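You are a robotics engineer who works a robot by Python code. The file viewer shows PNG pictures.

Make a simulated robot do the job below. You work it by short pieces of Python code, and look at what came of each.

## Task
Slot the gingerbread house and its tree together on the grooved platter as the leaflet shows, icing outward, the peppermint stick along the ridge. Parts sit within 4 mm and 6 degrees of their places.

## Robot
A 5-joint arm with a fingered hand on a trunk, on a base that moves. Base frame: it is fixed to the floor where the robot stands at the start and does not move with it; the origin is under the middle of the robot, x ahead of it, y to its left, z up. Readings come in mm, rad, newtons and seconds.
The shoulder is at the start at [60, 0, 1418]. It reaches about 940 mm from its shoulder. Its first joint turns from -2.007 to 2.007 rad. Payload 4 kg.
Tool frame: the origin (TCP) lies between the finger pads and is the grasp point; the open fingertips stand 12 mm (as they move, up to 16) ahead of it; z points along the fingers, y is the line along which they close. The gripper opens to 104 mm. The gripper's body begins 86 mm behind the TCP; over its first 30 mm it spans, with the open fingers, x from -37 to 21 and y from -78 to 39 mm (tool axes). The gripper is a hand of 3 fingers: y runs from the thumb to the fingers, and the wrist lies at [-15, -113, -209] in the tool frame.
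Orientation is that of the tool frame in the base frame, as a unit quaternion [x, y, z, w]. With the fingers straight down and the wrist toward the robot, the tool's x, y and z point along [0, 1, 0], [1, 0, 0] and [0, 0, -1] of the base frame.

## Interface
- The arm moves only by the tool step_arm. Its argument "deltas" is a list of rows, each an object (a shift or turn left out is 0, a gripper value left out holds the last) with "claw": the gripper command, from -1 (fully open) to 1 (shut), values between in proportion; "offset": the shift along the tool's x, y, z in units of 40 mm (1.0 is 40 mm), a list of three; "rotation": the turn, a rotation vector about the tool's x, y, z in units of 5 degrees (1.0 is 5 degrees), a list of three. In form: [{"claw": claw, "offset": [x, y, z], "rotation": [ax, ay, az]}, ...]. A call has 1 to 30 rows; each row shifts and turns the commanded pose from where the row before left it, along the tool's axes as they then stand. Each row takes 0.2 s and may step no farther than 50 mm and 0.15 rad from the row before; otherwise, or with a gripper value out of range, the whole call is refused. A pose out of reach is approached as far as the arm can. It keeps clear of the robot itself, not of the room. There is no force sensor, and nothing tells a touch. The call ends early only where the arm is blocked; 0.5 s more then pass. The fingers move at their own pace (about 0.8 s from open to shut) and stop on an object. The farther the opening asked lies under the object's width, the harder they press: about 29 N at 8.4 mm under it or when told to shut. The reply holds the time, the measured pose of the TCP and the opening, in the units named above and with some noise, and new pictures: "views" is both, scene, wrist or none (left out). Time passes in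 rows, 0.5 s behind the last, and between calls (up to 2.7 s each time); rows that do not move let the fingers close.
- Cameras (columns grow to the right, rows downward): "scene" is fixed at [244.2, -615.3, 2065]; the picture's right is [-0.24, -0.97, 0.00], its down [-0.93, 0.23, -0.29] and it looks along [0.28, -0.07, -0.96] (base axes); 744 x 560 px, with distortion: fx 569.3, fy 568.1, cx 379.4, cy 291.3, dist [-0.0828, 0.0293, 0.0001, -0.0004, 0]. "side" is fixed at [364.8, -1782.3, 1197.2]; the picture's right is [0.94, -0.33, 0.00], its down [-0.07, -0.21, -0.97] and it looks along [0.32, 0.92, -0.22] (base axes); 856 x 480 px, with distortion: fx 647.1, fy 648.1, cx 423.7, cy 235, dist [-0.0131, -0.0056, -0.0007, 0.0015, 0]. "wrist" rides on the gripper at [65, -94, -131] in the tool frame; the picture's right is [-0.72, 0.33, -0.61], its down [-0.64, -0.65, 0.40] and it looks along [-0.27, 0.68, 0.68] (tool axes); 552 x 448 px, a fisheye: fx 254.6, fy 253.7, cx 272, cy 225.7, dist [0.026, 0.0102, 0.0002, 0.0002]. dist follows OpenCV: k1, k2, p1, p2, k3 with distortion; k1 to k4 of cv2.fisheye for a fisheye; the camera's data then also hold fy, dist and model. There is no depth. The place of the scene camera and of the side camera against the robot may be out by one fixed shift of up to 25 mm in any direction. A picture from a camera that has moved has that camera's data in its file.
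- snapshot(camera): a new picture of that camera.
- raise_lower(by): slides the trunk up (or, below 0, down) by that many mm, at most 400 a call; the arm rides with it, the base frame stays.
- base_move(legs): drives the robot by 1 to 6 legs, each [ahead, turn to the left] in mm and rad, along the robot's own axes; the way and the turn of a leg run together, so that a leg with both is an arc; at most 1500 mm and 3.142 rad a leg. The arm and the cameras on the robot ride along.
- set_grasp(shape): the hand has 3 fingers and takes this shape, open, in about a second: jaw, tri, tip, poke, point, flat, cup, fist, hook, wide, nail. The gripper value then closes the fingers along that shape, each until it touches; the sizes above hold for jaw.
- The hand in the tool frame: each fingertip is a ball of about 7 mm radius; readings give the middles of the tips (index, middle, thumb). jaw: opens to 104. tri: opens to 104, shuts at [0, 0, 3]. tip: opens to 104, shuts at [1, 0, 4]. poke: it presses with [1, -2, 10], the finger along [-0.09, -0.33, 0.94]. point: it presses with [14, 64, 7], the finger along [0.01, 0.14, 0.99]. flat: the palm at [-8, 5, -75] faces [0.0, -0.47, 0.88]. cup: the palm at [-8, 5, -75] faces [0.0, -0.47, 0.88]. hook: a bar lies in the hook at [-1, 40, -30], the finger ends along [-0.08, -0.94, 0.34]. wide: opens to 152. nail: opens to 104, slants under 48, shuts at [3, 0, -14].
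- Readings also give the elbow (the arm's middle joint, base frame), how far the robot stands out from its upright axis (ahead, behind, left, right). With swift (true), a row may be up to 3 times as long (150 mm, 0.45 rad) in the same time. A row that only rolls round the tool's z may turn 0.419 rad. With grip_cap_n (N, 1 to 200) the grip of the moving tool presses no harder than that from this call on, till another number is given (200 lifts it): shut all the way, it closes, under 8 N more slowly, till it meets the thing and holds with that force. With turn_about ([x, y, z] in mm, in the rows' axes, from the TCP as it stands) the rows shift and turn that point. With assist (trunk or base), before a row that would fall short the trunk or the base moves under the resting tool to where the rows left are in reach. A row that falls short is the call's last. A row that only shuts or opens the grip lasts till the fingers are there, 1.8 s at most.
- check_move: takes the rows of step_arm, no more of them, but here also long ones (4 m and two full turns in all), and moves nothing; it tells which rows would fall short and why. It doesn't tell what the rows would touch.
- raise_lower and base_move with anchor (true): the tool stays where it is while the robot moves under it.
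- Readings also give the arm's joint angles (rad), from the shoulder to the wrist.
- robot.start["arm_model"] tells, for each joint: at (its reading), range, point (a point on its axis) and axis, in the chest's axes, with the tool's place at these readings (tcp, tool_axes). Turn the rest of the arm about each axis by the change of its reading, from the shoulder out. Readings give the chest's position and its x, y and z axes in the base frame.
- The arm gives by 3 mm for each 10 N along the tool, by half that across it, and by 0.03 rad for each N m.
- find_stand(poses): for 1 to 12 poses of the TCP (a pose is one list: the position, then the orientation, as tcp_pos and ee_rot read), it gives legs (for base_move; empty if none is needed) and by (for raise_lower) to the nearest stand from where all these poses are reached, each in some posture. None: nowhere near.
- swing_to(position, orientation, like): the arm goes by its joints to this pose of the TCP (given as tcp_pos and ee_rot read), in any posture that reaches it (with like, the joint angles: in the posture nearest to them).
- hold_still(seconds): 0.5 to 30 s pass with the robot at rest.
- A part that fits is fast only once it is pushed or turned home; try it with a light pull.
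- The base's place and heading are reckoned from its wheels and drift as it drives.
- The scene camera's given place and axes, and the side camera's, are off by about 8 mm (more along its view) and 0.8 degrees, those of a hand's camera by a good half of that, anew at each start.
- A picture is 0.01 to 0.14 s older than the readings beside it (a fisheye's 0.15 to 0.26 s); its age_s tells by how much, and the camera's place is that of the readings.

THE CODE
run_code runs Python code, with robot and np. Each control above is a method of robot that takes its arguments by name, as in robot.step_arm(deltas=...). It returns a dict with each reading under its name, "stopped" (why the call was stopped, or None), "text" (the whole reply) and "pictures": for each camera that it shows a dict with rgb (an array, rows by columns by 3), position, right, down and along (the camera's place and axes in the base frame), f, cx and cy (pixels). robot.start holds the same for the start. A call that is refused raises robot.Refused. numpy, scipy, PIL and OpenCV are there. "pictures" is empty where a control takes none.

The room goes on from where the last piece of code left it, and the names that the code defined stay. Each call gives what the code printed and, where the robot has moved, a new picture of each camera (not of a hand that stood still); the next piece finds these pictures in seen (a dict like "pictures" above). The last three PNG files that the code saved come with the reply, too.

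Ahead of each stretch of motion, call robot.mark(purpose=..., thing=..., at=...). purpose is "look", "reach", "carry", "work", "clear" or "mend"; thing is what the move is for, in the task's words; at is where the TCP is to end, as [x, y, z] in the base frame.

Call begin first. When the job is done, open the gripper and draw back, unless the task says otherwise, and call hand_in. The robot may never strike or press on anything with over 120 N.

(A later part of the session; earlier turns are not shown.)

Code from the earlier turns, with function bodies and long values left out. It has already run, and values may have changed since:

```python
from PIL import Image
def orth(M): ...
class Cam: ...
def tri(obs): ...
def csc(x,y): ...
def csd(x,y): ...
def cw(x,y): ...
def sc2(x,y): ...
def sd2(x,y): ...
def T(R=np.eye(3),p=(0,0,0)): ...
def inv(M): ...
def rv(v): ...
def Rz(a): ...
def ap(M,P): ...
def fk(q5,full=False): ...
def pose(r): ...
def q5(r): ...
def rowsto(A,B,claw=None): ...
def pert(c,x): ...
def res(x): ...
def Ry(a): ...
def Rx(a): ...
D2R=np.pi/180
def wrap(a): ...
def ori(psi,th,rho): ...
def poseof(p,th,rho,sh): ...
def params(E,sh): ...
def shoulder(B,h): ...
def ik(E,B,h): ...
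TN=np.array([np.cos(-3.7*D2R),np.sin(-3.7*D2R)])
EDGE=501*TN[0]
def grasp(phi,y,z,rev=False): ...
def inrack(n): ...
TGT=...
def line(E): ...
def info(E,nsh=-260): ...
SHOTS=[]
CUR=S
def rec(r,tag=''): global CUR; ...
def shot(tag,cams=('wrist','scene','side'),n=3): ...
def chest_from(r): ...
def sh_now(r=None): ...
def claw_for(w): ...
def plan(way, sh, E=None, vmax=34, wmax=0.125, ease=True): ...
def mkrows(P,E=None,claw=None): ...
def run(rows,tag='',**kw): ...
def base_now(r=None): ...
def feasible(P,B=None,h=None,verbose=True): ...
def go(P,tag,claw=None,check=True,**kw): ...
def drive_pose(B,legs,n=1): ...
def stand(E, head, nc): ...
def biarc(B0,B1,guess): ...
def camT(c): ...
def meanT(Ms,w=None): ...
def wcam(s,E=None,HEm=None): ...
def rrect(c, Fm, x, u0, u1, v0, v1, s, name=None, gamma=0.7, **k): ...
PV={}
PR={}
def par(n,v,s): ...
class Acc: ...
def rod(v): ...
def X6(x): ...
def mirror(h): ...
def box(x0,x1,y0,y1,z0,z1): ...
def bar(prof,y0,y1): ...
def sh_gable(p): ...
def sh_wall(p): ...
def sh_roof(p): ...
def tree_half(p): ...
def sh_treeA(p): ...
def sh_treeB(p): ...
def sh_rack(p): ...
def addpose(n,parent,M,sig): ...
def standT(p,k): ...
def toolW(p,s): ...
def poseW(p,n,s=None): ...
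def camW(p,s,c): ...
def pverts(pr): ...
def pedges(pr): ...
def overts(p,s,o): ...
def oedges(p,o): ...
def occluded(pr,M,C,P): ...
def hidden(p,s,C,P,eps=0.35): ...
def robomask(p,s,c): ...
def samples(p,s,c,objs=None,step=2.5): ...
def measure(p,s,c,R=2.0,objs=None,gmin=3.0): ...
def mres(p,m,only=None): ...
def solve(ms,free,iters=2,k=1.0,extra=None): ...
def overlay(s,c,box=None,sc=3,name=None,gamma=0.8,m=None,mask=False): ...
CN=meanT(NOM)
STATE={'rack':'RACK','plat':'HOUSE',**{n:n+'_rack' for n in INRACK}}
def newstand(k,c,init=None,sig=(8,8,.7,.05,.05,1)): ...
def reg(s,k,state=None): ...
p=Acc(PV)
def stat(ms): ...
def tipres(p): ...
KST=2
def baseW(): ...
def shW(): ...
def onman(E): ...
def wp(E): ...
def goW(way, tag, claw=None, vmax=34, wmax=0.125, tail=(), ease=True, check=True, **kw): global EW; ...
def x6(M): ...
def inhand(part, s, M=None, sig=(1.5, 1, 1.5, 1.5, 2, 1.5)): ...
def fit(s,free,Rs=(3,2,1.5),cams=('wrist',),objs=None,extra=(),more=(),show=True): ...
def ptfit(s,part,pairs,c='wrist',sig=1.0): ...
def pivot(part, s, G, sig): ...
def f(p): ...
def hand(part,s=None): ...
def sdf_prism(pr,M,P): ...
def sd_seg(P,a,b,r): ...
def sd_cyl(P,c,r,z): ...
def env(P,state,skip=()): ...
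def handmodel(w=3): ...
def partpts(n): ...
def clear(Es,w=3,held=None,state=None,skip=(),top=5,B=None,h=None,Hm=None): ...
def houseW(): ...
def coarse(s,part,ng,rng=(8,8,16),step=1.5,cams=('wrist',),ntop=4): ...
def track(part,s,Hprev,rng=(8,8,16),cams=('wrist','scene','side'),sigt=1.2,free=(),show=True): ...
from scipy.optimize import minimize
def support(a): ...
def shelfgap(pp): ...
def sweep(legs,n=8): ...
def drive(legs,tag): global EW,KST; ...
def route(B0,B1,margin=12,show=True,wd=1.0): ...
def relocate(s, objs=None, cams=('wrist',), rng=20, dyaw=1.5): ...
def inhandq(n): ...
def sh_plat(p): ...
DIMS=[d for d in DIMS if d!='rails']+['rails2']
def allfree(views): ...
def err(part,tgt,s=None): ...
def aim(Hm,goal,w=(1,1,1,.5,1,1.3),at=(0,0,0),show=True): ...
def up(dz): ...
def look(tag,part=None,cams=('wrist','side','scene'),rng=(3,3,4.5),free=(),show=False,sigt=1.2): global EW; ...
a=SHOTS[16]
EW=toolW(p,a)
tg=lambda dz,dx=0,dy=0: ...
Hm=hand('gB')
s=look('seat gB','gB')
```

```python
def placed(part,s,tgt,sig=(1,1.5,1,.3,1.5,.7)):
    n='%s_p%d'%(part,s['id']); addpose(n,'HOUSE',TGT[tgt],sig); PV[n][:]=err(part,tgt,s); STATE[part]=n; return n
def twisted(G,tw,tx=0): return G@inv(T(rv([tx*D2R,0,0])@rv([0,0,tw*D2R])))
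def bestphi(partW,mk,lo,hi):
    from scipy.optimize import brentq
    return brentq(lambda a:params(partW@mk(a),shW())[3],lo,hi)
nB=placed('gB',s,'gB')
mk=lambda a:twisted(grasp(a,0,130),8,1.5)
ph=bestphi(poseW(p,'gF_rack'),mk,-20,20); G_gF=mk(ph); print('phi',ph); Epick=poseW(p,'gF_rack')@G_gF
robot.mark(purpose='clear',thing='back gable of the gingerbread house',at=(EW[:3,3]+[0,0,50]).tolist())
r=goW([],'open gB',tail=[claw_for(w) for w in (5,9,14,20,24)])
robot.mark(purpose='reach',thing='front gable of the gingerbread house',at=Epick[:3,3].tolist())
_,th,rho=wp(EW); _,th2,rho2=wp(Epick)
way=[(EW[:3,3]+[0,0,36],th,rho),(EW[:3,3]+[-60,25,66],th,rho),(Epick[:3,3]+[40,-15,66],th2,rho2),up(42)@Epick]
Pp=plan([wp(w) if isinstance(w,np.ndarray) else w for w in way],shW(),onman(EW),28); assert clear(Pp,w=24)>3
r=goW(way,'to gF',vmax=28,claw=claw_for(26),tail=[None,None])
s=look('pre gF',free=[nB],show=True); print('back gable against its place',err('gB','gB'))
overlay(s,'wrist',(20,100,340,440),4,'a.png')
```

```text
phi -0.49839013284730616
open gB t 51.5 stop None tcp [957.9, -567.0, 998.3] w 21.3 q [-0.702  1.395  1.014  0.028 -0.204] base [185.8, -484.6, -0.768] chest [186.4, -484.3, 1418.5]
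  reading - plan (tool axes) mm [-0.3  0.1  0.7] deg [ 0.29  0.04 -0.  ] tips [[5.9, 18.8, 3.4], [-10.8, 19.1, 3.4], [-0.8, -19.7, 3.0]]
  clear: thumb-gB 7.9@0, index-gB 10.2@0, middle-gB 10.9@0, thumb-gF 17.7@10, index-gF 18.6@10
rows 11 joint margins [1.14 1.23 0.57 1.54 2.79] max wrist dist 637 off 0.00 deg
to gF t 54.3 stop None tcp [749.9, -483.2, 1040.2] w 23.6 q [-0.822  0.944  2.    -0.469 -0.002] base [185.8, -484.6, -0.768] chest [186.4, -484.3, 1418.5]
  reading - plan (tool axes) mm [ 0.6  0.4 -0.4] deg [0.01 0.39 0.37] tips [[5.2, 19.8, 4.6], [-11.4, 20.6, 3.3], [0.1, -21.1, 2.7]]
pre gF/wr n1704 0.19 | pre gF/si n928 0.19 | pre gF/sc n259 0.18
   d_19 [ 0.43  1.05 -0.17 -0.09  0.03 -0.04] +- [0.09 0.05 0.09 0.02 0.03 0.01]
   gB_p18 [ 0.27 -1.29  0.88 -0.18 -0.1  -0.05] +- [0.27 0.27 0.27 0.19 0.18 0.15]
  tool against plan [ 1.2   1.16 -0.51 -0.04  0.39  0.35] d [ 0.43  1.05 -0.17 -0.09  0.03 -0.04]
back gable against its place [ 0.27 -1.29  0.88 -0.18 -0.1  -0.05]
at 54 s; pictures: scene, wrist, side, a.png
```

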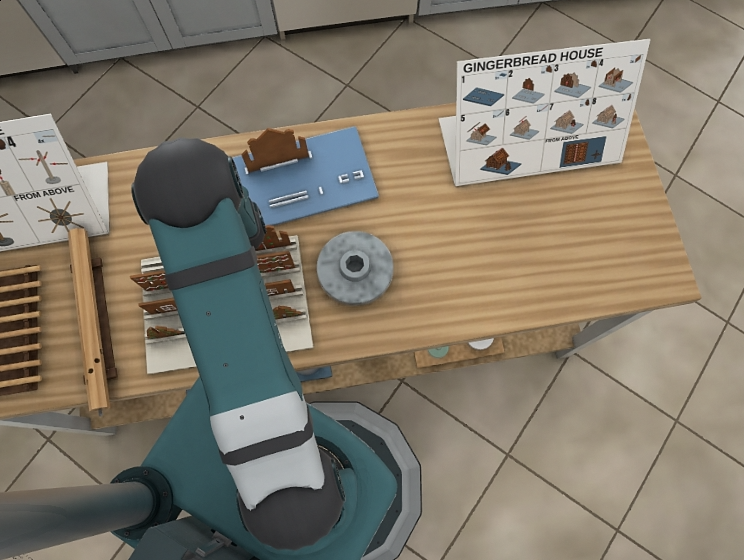

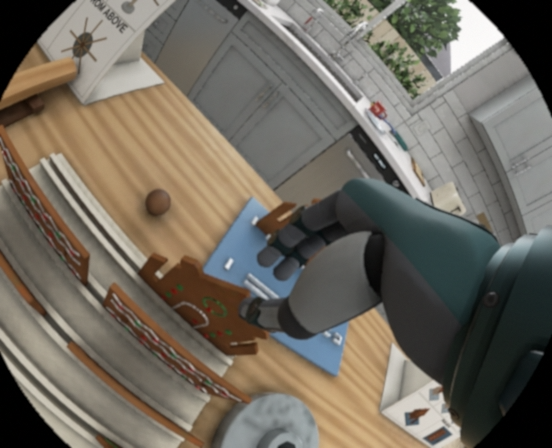

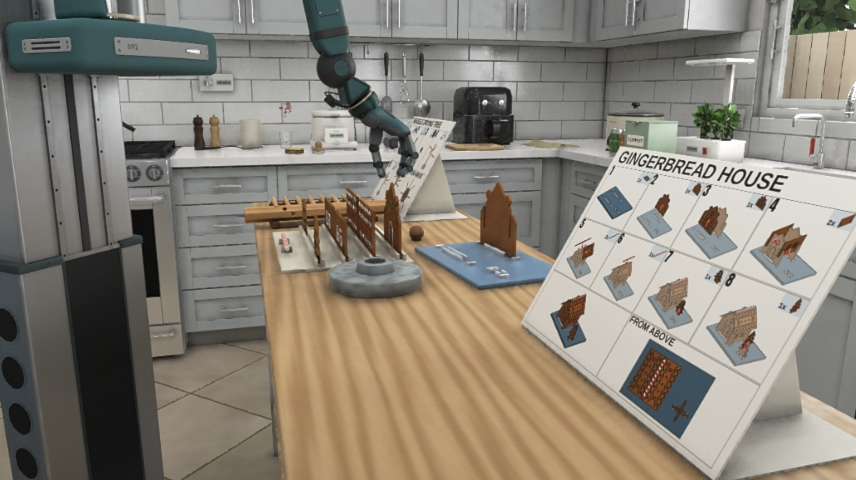

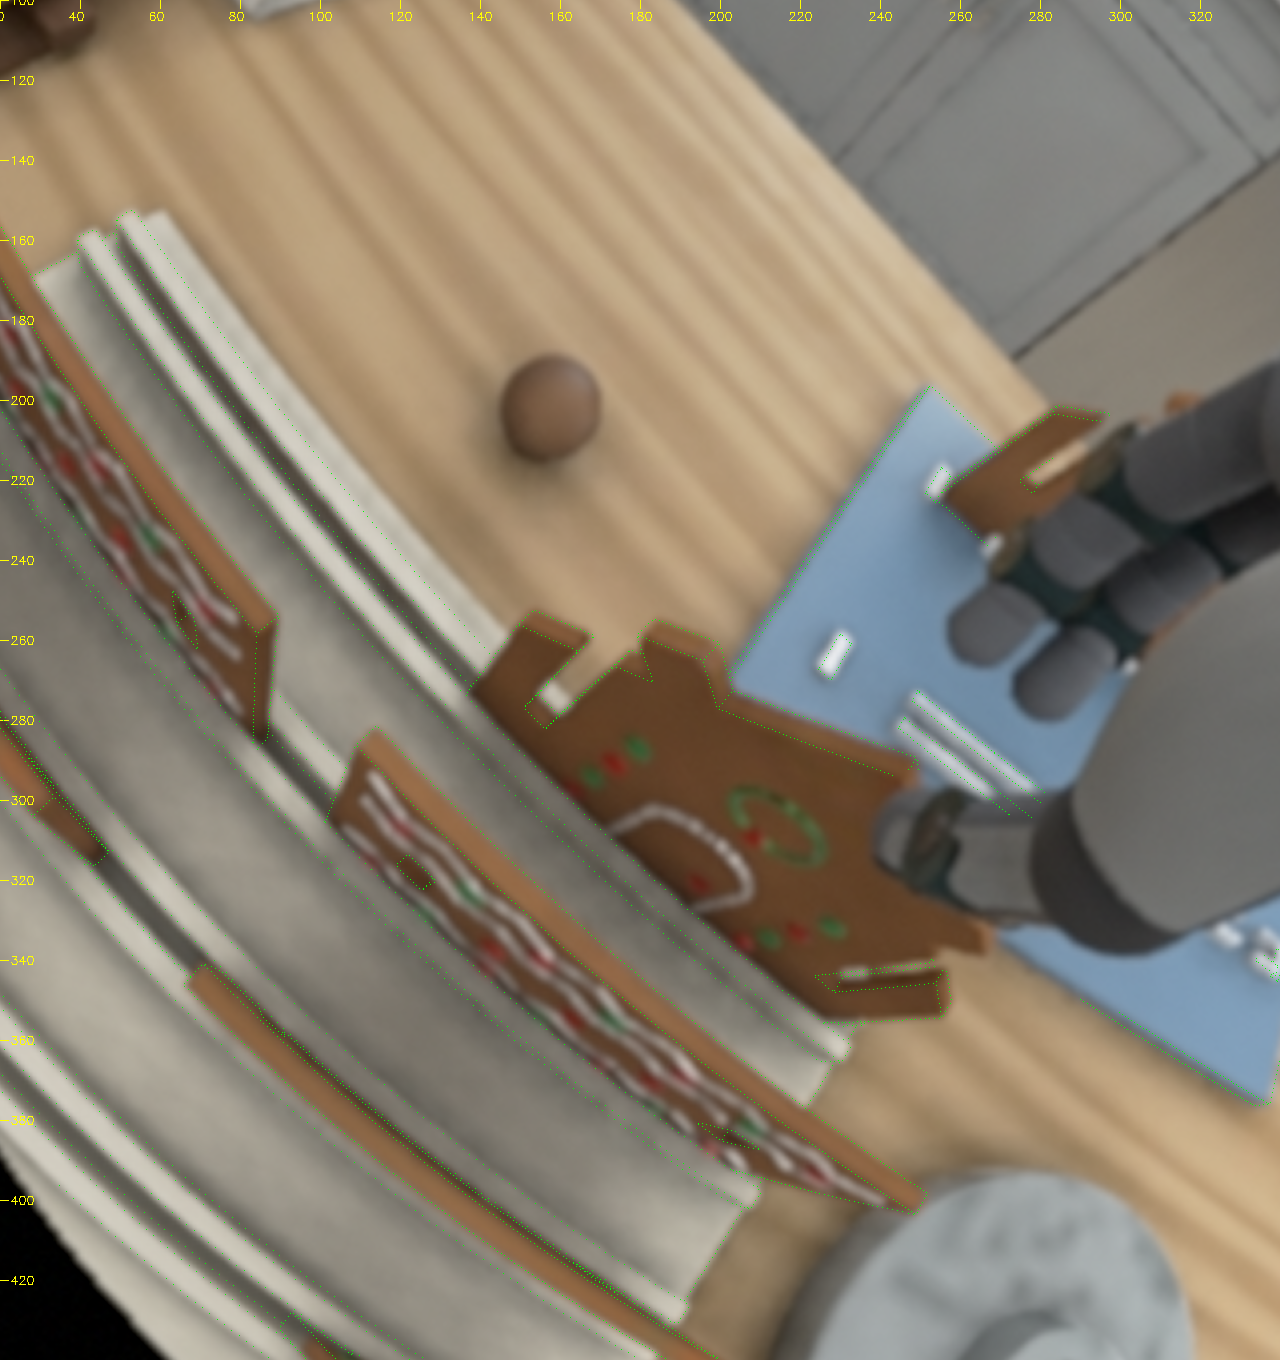

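```python
PV['rack'][0]=264; PR['rack'][0][0]=264; PV['rack'][2]=5; PR['rack'][0][2]=5; PR['rack'][1][2]=0.5; PV['plat'][4]=8; PR['plat'][0][4]=8; PR['plat'][1][4]=0.2
def seated(n): PV[n][2]=0; PV[n][3]=0; PR[n][1][2]=1e-4; PR[n][1][3]=1e-4
seated(nB)
VIEWS=[(SHOTS[i],'wrist') for i in (0,3,4,5,6,8,10,11,15,17,19)]+[(SHOTS[i],'side') for i in(0,10,11,14,15,17,19)]+[(SHOTS[i],'scene') for i in(0,10,11,19)]+[(SHOTS[14],'wrist')]
def BA(views,Rs=(2,1.5),dims=True):
    for R in Rs:
        ms=[measure(p,a,c,R) for a,c in views]; sd=solve(ms,allfree(views)+(DIMS if dims else []),1)
    print('median residuals',np.round([np.median(abs(mres(p,m)*m['sig'])) for m in ms],2)); return sd
sd=BA(VIEWS,(2,1.5,1.5))
for n in ['he','HOUSE','stand3',nB]+DIMS: print(n,PV[n].round(2))
print('tips seen',camW(p,s,'wrist').proj(ap(toolW(p,s),[[5.7,19.7,3.8],[-11,20.2,3.6]])))
EW=toolW(p,s); ph=bestphi(poseW(p,'gF_rack'),mk,-20,20); G_gF=mk(ph); Epick=poseW(p,'gF_rack')@G_gF; print(ph,x6(inv(EW)@Epick))
r=goW([T(p=[0,0,22])@Epick,Epick],'down gF',claw=(claw_for(26),claw_for(16)),vmax=16,check=False)
r=goW([],'shut gF',tail=[1,1],grip_cap_n=20)
s=look('grip gF'); track('gF',s,inv(G_gF),rng=(3,3,4.5),cams=('wrist','side'),show=False); print('vs planned grasp',x6(hand('gF')@G_gF),'vs rack',x6(inv(poseW(p,'gF_rack'))@poseW(p,STATE['gF'],s)))
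robot.mark(purpose='carry',thing='front gable of the gingerbread house',at=ap(houseW(),[-50,0,130]).tolist())
r=goW([up(40)@EW],'lift gF',vmax=14,tail=[None,None],check=False)
s=look('lift gF','gF',rng=(6,6,12)); print('vs untwisted grasp',x6(hand('gF')@grasp(ph,0,130)))
overlay(s,'wrist',(110,200,340,380),5,'a.png')
```

```text
median residuals [0.31 0.26 0.15 0.2  0.15 0.2  0.19 0.14 0.18 0.25 0.16 0.23 0.22 0.22 0.22 0.22 0.2  0.22 0.14 0.14 0.13 0.17 0.13]
he [ 0.9  -5.35 -1.41  0.16  0.12 -0.66]
HOUSE [ 2.47 -2.1  -0.83  0.03 -0.    0.09]
stand3 [ 2.68  5.62 -0.08 -0.05  0.02  0.58]
gB_p18 [ 0.03 -1.33  0.    0.   -0.12 -0.04]
t [5.68]
gable [ 73.66 149.59   1.01  54.94   3.98  39.55  43.36  61.34  13.79]
wall [68.58 84.23 50.18  4.08 42.11]
roof [ 75.78 104.84  50.02   4.35  40.8   64.26]
tree [20.89 11.64 42.93 19.2  43.99 29.16 12.77 66.26 21.43 95.71  4.34 44.92]
rack [ 264.31 -358.76    7.75   74.8    54.93    3.95    6.49   13.96   -4.77 -353.89]
plat [ -98.36   98.82 -203.71  103.97    9.01]
stops [77.84  2.9   8.87  5.65]
tstops [ -34.82 -155.13    6.9    21.57   25.98]
rails2 [49.64  6.53  2.45  8.76 45.09]
tips seen [[265.945 258.287]
 [282.136 271.037]]
-0.5080355333745633 [-1.15 -2.03 42.36 -0.01 -0.41 -0.4 ]
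rows 4 joint margins [1.14 1.28 0.58 1.48 2.99] max wrist dist 456 off 0.00 deg
down gF t 55.6 stop None tcp [747.2, -485.3, 996.0] w 17.8 q [-0.82   1.065  1.934 -0.522 -0.014] base [185.8, -484.6, -0.768] chest [186.2, -484.4, 1418.5]
  reading - plan (tool axes) mm [-1.3 -2.   1.8] deg [ 0.21 -0.07 -0.02] tips [[6.4, 11.3, 1.4], [-11.1, 13.6, 3.7], [0.9, -10.5, 1.0]]
shut gF t 56.5 stop None tcp [747.6, -485.5, 996.2] w 11.4 q [-0.819  1.065  1.934 -0.524 -0.014] base [185.8, -484.6, -0.768] chest [186.3, -484.4, 1418.5]
  reading - plan (tool axes) mm [-1.6 -1.6  1.6] deg [ 0.13  0.01 -0.02] tips [[7.6, 9.0, 3.0], [-11.4, 9.3, 1.0], [1.4, -6.4, 0.1]]
  tool against plan [-0.38 -1.11  0.72  0.23  0.01 -0.08] d [ 0.95 -0.3  -0.13  0.07  0.02 -0.04]
vs planned grasp [ 0.14  2.01 -1.03  0.18  0.19 -0.44] vs rack [-0.07  0.3   0.45  0.09  0.44  0.51]
rows 4 joint margins [1.14 1.27 0.57 1.49 2.99] max wrist dist 453 off 0.00 deg
lift gF t 57.8 stop None tcp [748.5, -484.4, 1037.1] w 8.0 q [-0.819  0.951  1.995 -0.471 -0.016] base [185.8, -484.6, -0.768] chest [186.6, -484.3, 1418.5]
  reading - plan (tool axes) mm [-0.1  0.5  0. ] deg [ 0.07 -0.08  0.04] tips [[3.4, 9.3, 3.1], [-11.1, 8.5, 2.5], [-0.1, -5.9, 1.7]]
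  tool against plan [ 0.07  0.87 -0.08 -0.02 -0.01 -0.03] d [ 0.14 -0.07 -0.48 -0.09  0.04 -0.03]
vs untwisted grasp [-0.56  1.71  0.09  4.68  0.86  3.97]
at 58 s; pictures: scene, wrist, side, a.png
```

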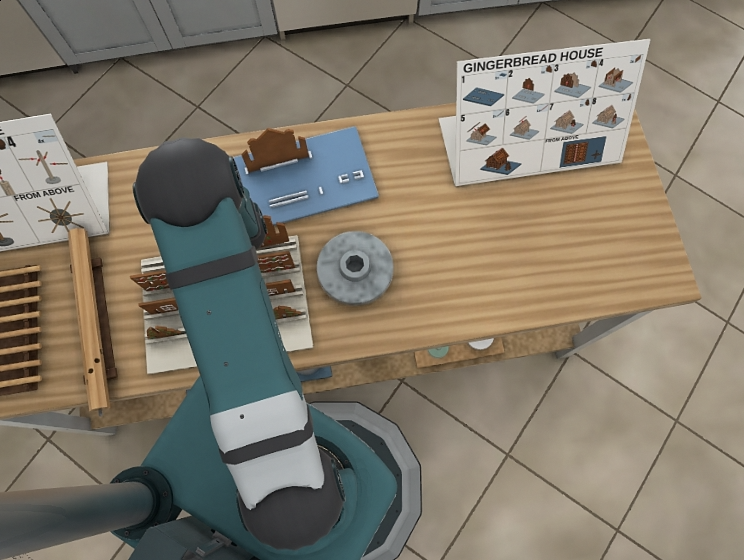

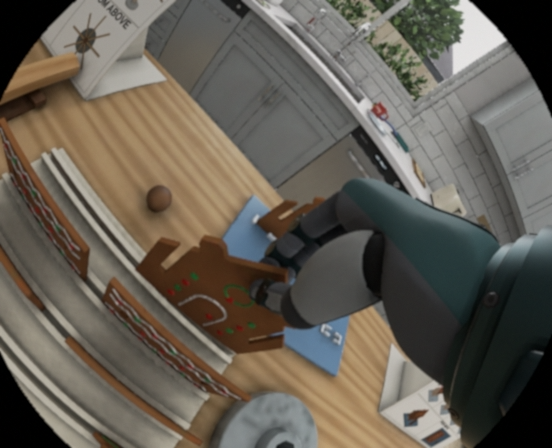

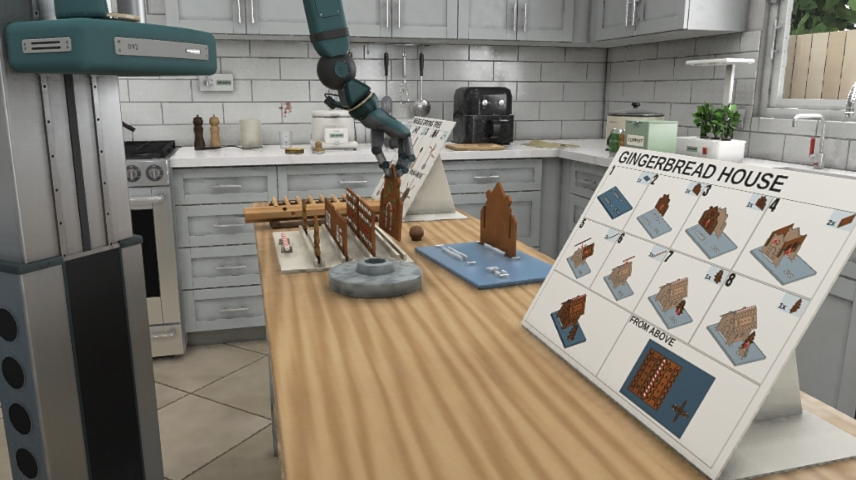

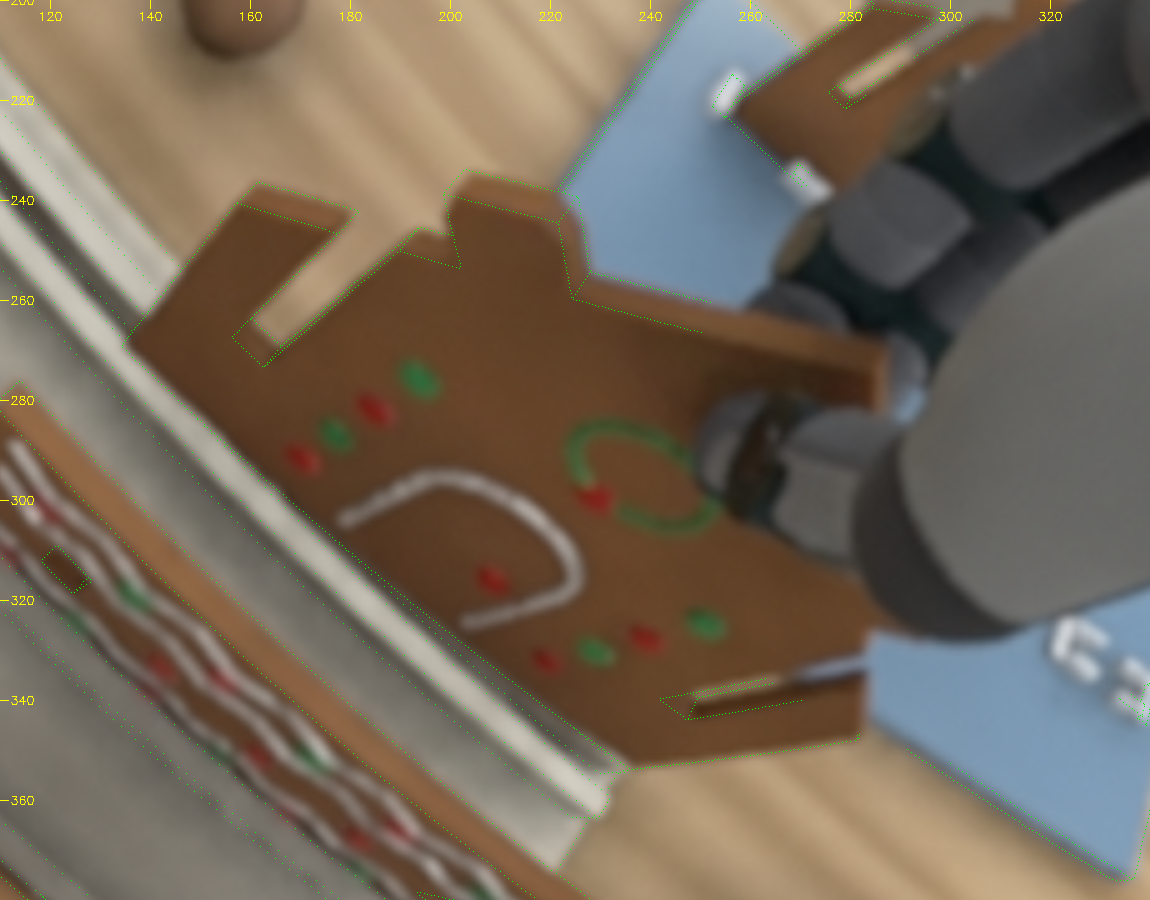

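```python
Hm=hand('gF'); Eg=aim(Hm,up(85)@poseW(p,'gF_rack')@T(p=[12,0,0]),w=(1,1,1,1,1,.05))
r=goW([Eg],'raise gF',vmax=16,tail=[None]*5,check=False)
s=look('raise gF','gF',rng=(4.5,3,7.5)); print('vs untwisted grasp',x6(hand('gF')@grasp(ph,0,130)))
TGT['gF']=T(p=[-50,0.5,0]); Eplace=houseW()@TGT['gF']@inv(hand('gF')); print(info(Eplace,-300),baseW())
for hd,nc in((-60,-300),(-75,-315),(-94,-318)):
    B1=stand(Eplace,hd*D2R,nc); print(hd,B1,shelfgap(B1[None]),ik(Eplace,B1,1418)); legs=route(baseW()[0],B1)
```

```text
best reachable error [ 0.   -0.   -0.    0.02  0.    5.11]
rows 4 joint margins [1.14 1.15 0.51 1.53 2.96] max wrist dist 436 off 0.00 deg
raise gF t 59.9 stop None tcp [758.5, -483.9, 1082.8] w 8.1 q [-0.82   0.838  2.053 -0.471 -0.038] base [185.8, -484.6, -0.768] chest [186.4, -484.3, 1418.5]
  reading - plan (tool axes) mm [ 0.6 -0.7 -0.1] deg [ 0.19 -0.02  0.03] tips [[3.4, 9.3, 3.1], [-11.1, 8.5, 2.5], [-0.1, -5.9, 1.7]]
  tool against plan [ 1.03 -0.81  0.04  0.25  0.   -0.08] d [ 0.34  0.05  0.12  0.06 -0.02 -0.06]
vs untwisted grasp [-0.5   1.62 -0.03  4.69  0.93  3.99]
psi   5.5 th 138.3 roll   -2.4 reach  575 wrist z 1199 shoulder  159  -641 (array([ 189.648, -477.491,   -0.756]), np.float64(1418.418094579249))
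-60 [ 162.489 -585.843   -1.047] [14.395] (array([-1.143,  1.25 ,  1.378, -0.213, -0.041]), np.float64(583.4170781358487), np.float64(-8.565906269723983e-05))
legs [[-110.0, -1.0], [5.0, -44.6], [188.0, 28.9]] min shelf gap 14 headings -89..-43
-75 [ 147.664 -582.653   -1.309] [10.56] (array([-1.404,  1.31 ,  1.226, -0.121, -0.041]), np.float64(610.7988215988416), np.float64(-8.5659062697321e-05))
legs [[-99.0, -3.5], [2.0, -40.2], [176.0, 12.0]] min shelf gap 11 headings -87..-44
-94 [ 144.639 -582.93    -1.641] [21.586] (array([-1.736,  1.366,  1.091, -0.042, -0.041]), np.float64(632.1787538186926), np.float64(-8.56590626972766e-05))
legs [[-57.0, -7.8], [1.0, -40.0], [146.0, -2.9]] min shelf gap 15 headings -94..-44
at 60 s; pictures: scene, wrist, side
```

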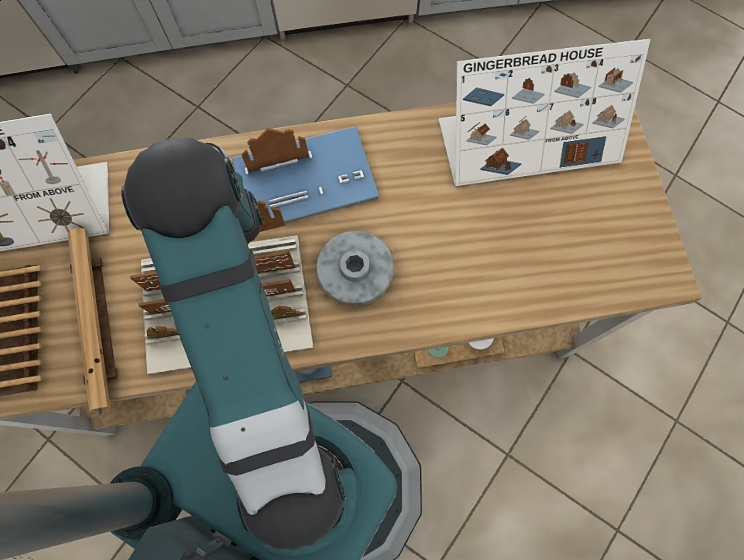

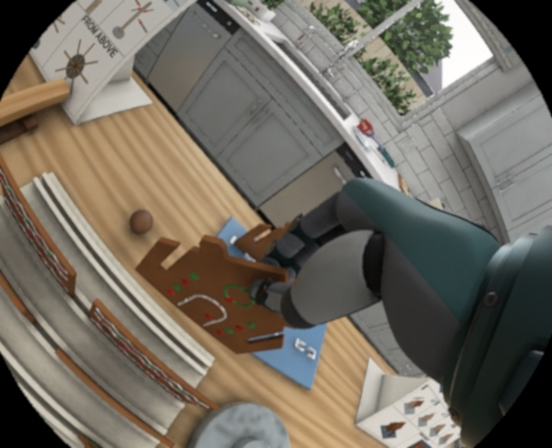

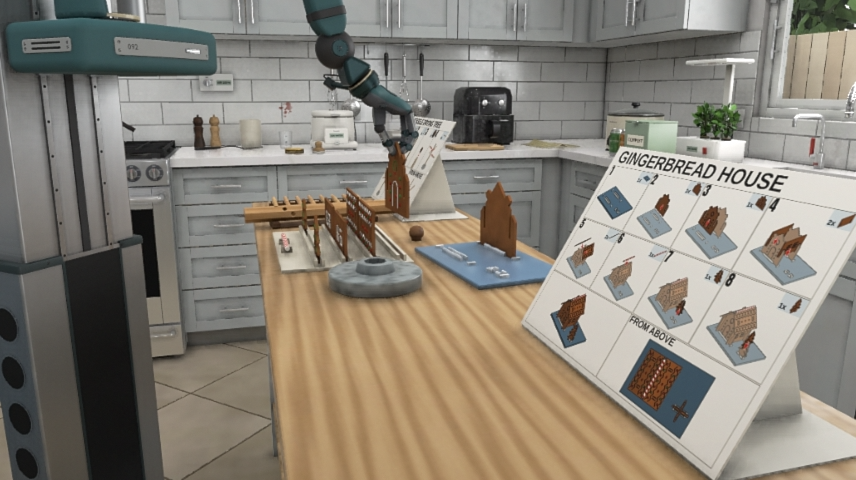

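```python
def route(B0,B1,margin=12,show=True,wd=1.0):
    best=None; d=B1[:2]-B0[:2]; L=np.linalg.norm(d); az=np.arctan2(d[1],d[0])
    m0=min(margin,shelfgap(np.array([B0,B1])).min()-2)
    def legs(x): return x.reshape(-1,2)*[100,1]
    def cost(x):
        l=legs(x); return np.sqrt((l[:,0]/300)**2+(l[:,1]/0.8)**2+1e-3).sum()+wd*np.sqrt(l[:,0]**2+25).sum()/300+0.35*len(l)
    def eq(x): e=drive_pose(B0,legs(x))[-1]-B1; return np.r_[e[:2]/100,e[2]]
    def ineq(x):
        pp=drive_pose(B0,legs(x),8); return np.r_[(shelfgap(pp)-m0)/100,(pp[:,:2]@TN-EDGE+650)/100]
    for sg,a in((1,az),(-1,az+np.pi)):
        t1=wrap(a-B0[2]); t2=B1[2]-B0[2]-t1
        if abs(t2)>3.1: continue
        for x0 in([0,t1,sg*L/100,0,0,t2],[-.5,t1,sg*L/100,0,.5,t2],[-.5,t1,sg*L/100,t2],[sg*L/100,t1,.5,t2]):
            o=minimize(cost,x0,method='SLSQP',constraints=[{'type':'eq','fun':eq},{'type':'ineq','fun':ineq}],options={'maxiter':200})
            if abs(eq(o.x)).max()<2e-3 and ineq(o.x).min()>-0.01 and(best is None or o.fun<best.fun): best=o
    l=legs(best.x); pp=drive_pose(B0,l,8)
    if show: print('legs',np.c_[l[:,0].round(0),(l[:,1]/D2R).round(1)].tolist(),'min shelf gap %.0f'%shelfgap(pp).min(),'headings %.0f..%.0f'%(pp[:,2].min()/D2R,pp[:,2].max()/D2R))
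    return l
B1=stand(Eplace,-94*D2R,-320); legs=route(baseW()[0],B1,10); c=clear(sweep(legs),held='gF'); assert c>12
r=drive(legs,'drive3'); print(B1,baseW())
r=rec(robot.hold_still(seconds=0.5),'hold'); Hprev=hand('gF'); s=reg(shot('stand gF place'),KST)
ng=track('gF',s,Hprev,rng=(3,3,6),cams=('wrist',),show=False); print('vs untwisted grasp',x6(hand('gF')@grasp(ph,0,130)))
fit(s,['stand%d'%KST,ng],Rs=(5,4,3,2,1.5),cams=('wrist','side','scene')); EW=toolW(p,s); print(baseW())
Image.fromarray(np.hstack([overlay(s,'wrist',None,1.5),overlay(s,'side',(200,60,480,284),3)])).save('a.png')
```

```text
legs [[-60.0, -7.8], [1.0, -40.3], [148.0, -2.6]] min shelf gap 17 headings -94..-44
  clear: gF-rB 13.1@8, gF-disc 44.9@9, gF-rA 60.0@1, gF-wB 68.8@8, gF-rack 70.9@1
drive3 t 64.3 stop None tcp [500.0, -1036.0, 1082.2] w 6.5 q [-0.82   0.84   2.051 -0.469 -0.038] base [136.1, -591.6, -1.657] chest [137.1, -592.3, 1418.8]
[ 142.623 -583.123   -1.641] (array([ 140.869, -587.173,   -1.644]), np.float64(1418.8))
hold t 64.8 stop None tcp [500.0, -1036.5, 1082.0] w 6.5 q [-0.82   0.84   2.051 -0.469 -0.038] base [136.1, -591.6, -1.657] chest [136.9, -592.3, 1417.3]
vs untwisted grasp [-0.15  1.02  0.2   2.89 -0.49  0.09]
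stand gF place/wr n199 0.09 | stand gF place/si n832 0.20 | stand gF place/sc n56 0.79
   d_23 [ 0.06 -0.   -0.24  0.12 -0.01  0.02] +- [0.6  0.6  0.5  0.1  0.1  0.12]
   stand4 [ 7.48 11.48  0.17 -0.    0.01  0.56] +- [1.59 2.18 0.44 0.04 0.04 0.17]
   gF_h23_g [ 0.23 -0.54  0.39 -1.74 -1.32 -3.94] +- [0.12 0.22 0.39 0.07 0.09 0.09]
(array([ 144.532, -580.732,   -1.644]), np.float64(1417.465654524678))
at 65 s; pictures: scene, wrist, side, a.png
```

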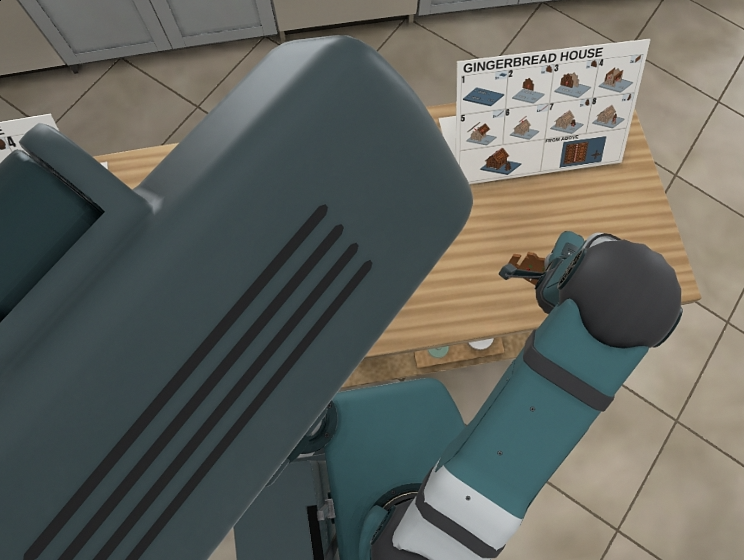

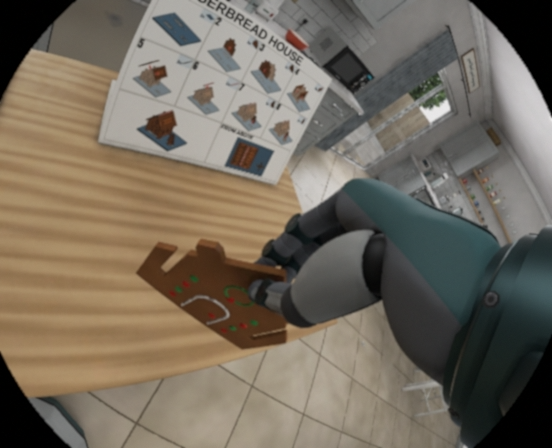

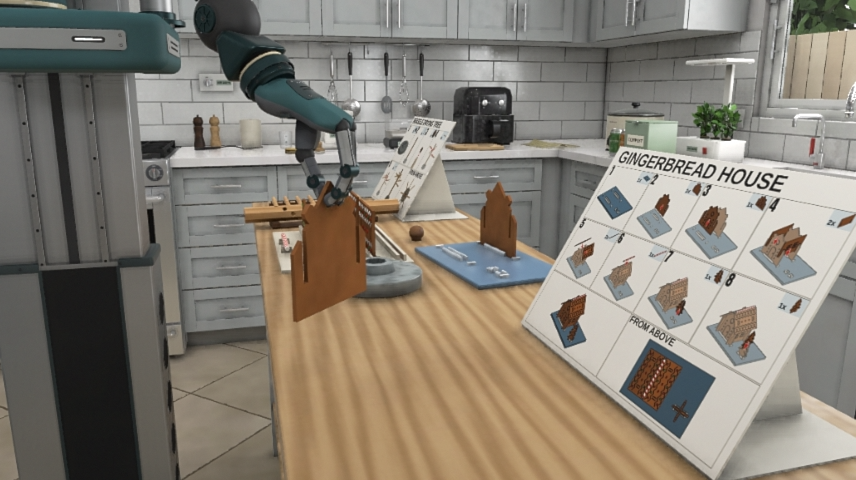

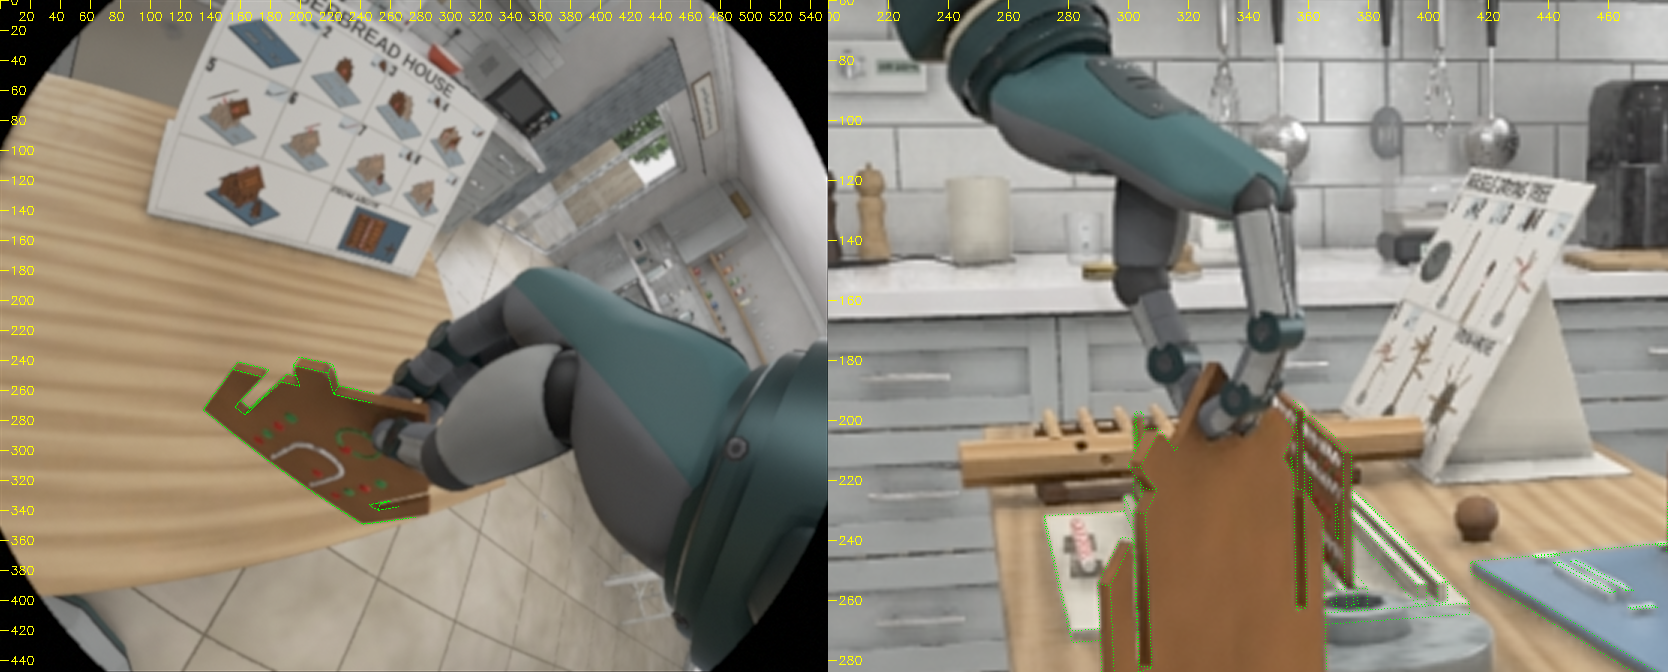

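```python
def trim(Eplace):
    # straight drive along the heading that puts the shoulder on the arm line of Eplace
    B,h=baseW(); w,d=line(Eplace); hv=np.array([np.cos(B[2]),np.sin(B[2])]); nrm=np.array([-d[1],d[0]])
    return float((w[:2]-shW()[:2])@nrm/(hv@nrm)),np.r_[hv,0]
Eplace=houseW()@TGT['gF']@inv(hand('gF')); dd,hv=trim(Eplace); print('trim',dd)
Eh=T(p=-dd*hv+[0,0,42])@Eplace; _,th,rho=wp(Eh)
way=[(np.array([760,-790,1085]),th,rho),Eh]
Pp=plan([wp(w) if isinstance(w,np.ndarray) else w for w in way],shW(),onman(EW),40); assert clear(Pp,held='gF')>15
r=goW(way,'hover gF',vmax=40,tail=[None,None])
s=reg(shot('hover gF'),KST); relocate(s,rng=12,dyaw=0.5,objs=['plat','gB','rack']); 
ng=track('gF',s,hand('gF',SHOTS[-2]),rng=(3,3,6),cams=('wrist','side'),free=['stand%d'%KST]); print('vs untwisted grasp',x6(hand('gF')@grasp(ph,0,130)))
EW=toolW(p,s); Eplace=houseW()@TGT['gF']@inv(hand('gF')); print('trim',trim(Eplace)[0],err('gF','gF'))
overlay(s,'wrist',(0,130,340,448),4,'a.png')
```

```text
trim -22.330677562938018
  clear: gF-plat 33.3@15, gF-table 49.6@15, gF-disc 74.2@8, index-gB 82.6@15, middle-gB 87.7@15
rows 16 joint margins [0.25 1.16 0.54 1.56 2.97] max wrist dist 620 off 0.00 deg
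hover gF t 68.6 stop None tcp [847.6, -599.4, 1041.2] w 7.0 q [-1.707  1.251  1.182  0.016  0.002] base [136.1, -591.6, -1.657] chest [137.0, -592.5, 1417.3]
  reading - plan (tool axes) mm [ 2.1 -2.2  0.5] deg [ 0.1   0.16 -0.18] tips [[6.9, 8.6, 3.2], [-11.9, 7.9, 2.7], [0.9, -7.0, 2.1]]
relocate [ 0.7 -2.  -4.   0. ] 839
hover gF/wr n827 0.18
   d_24 [-0.   -0.01  0.33  0.03 -0.3  -0.02] +- [0.6  0.6  0.46 0.08 0.05 0.12]
   stand4 [ 4.37  4.75 -0.23 -0.03  0.02  0.8 ] +- [0.85 1.7  0.42 0.04 0.03 0.12]
hover gF/wr n1030 0.18 | hover gF/si n934 0.21
   d_24 [-0.   -0.01  0.3   0.06 -0.3  -0.02] +- [0.6  0.6  0.46 0.07 0.05 0.12]
   gF_h24_g [ 1.04 -0.22  0.03 -0.45 -0.29  0.78] +- [0.15 0.17 0.23 0.08 0.11 0.07]
   stand4 [ 4.43  4.86 -0.21 -0.03  0.02  0.8 ] +- [0.84 1.69 0.42 0.04 0.03 0.12]
vs untwisted grasp [ 0.86  0.89  0.32  2.49 -0.76  0.89]
trim -12.995289551666067 [ -6.71 -23.11  40.57  -0.44  -0.24  -0.4 ]
at 69 s; pictures: scene, wrist, side, a.png
```

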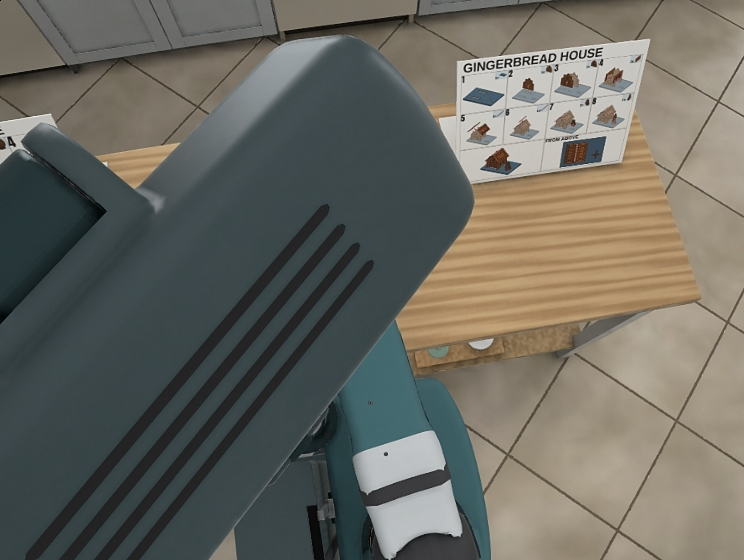

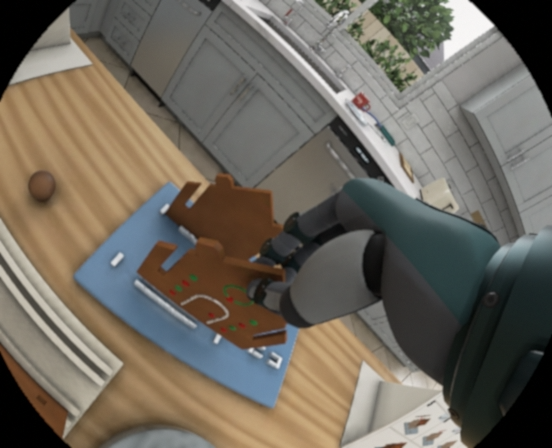

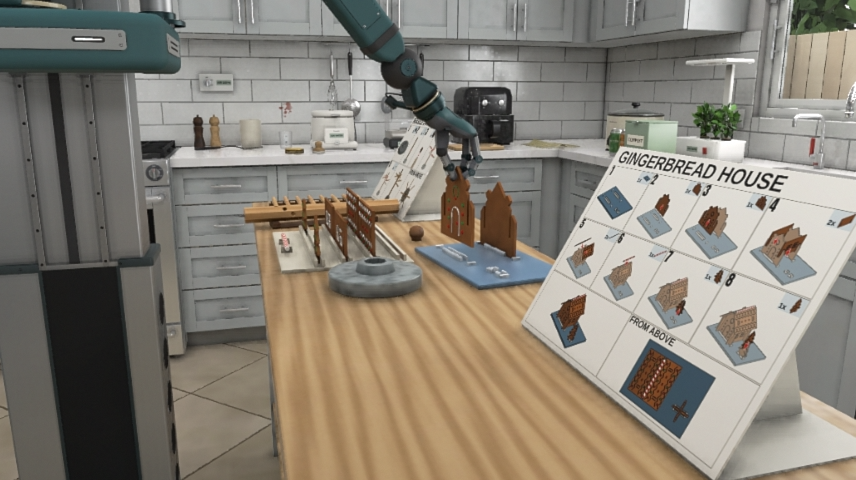

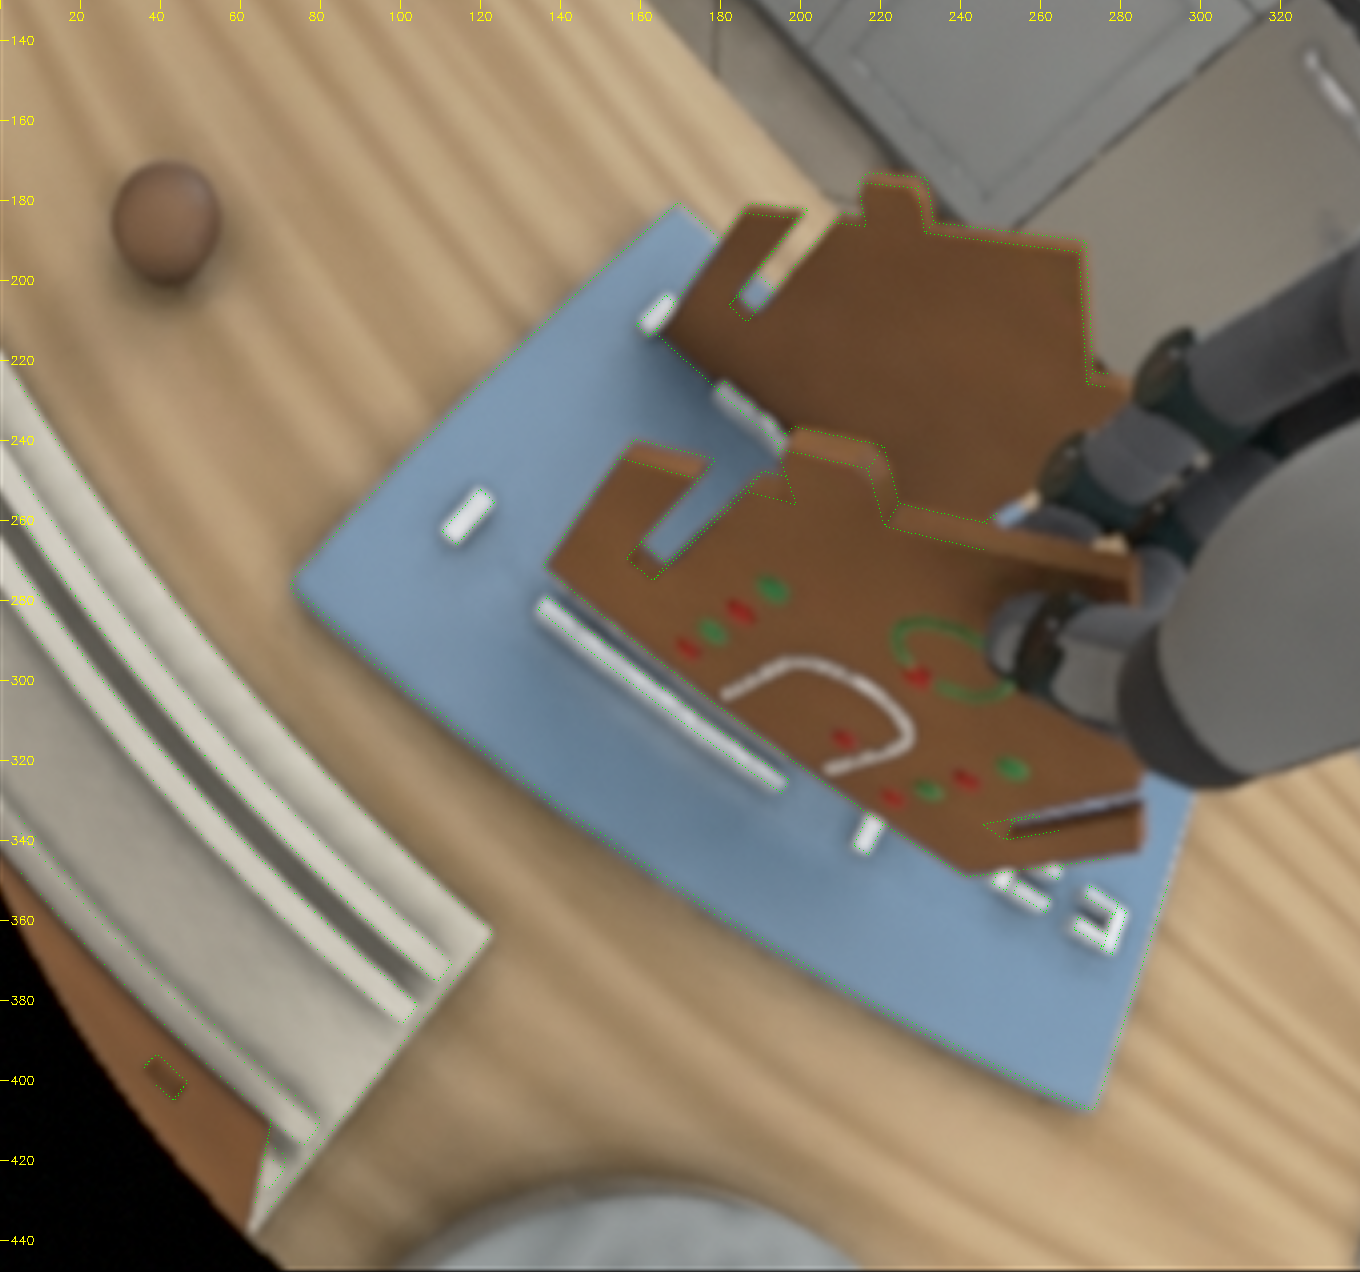

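```python
Hm=hand('gF'); Et=aim(Hm,houseW()@up(14)@TGT['gF'],w=(1,1,1,.5,1,1.3))
r=goW([up(10)@Et,Et],'align gF',vmax=12,tail=[None,None],check=False)
s=look('align gF','gF',cams=('wrist','side')); print('gable against its place',err('gF','gF'),'moved in hand',x6(hand('gF')@inv(Hm)))
overlay(s,'wrist',(100,230,270,370),8,'a.png')
```

```text
best reachable error [ 0.   -0.01  0.    0.65  0.01  0.07]
rows 5 joint margins [0.22 1.36 1.03 1.96 2.98] max wrist dist 636 off 0.00 deg
align gF t 70.1 stop None tcp [855.6, -579.9, 1014.4] w 7.0 q [-1.733  1.344  1.075  0.026  0.019] base [136.1, -591.6, -1.657] chest [137.0, -592.3, 1417.3]
  reading - plan (tool axes) mm [-1.4  0.5  0. ] deg [-0.34 -0.3  -0.23] tips [[6.0, 8.7, 2.7], [-10.9, 8.8, 2.1], [0.9, -7.0, 2.1]]
  tool against plan [-1.18  0.9   0.95 -0.33 -0.34 -0.22] d [ 0.08 -0.34  0.71  0.08 -0.1  -0.02]
gable against its place [ 0.93  0.57 13.03  1.63  0.15 -3.48] moved in hand [-0.45  0.11  0.11  0.44  1.16  3.81]
at 70 s; pictures: scene, wrist, side, a.png
```

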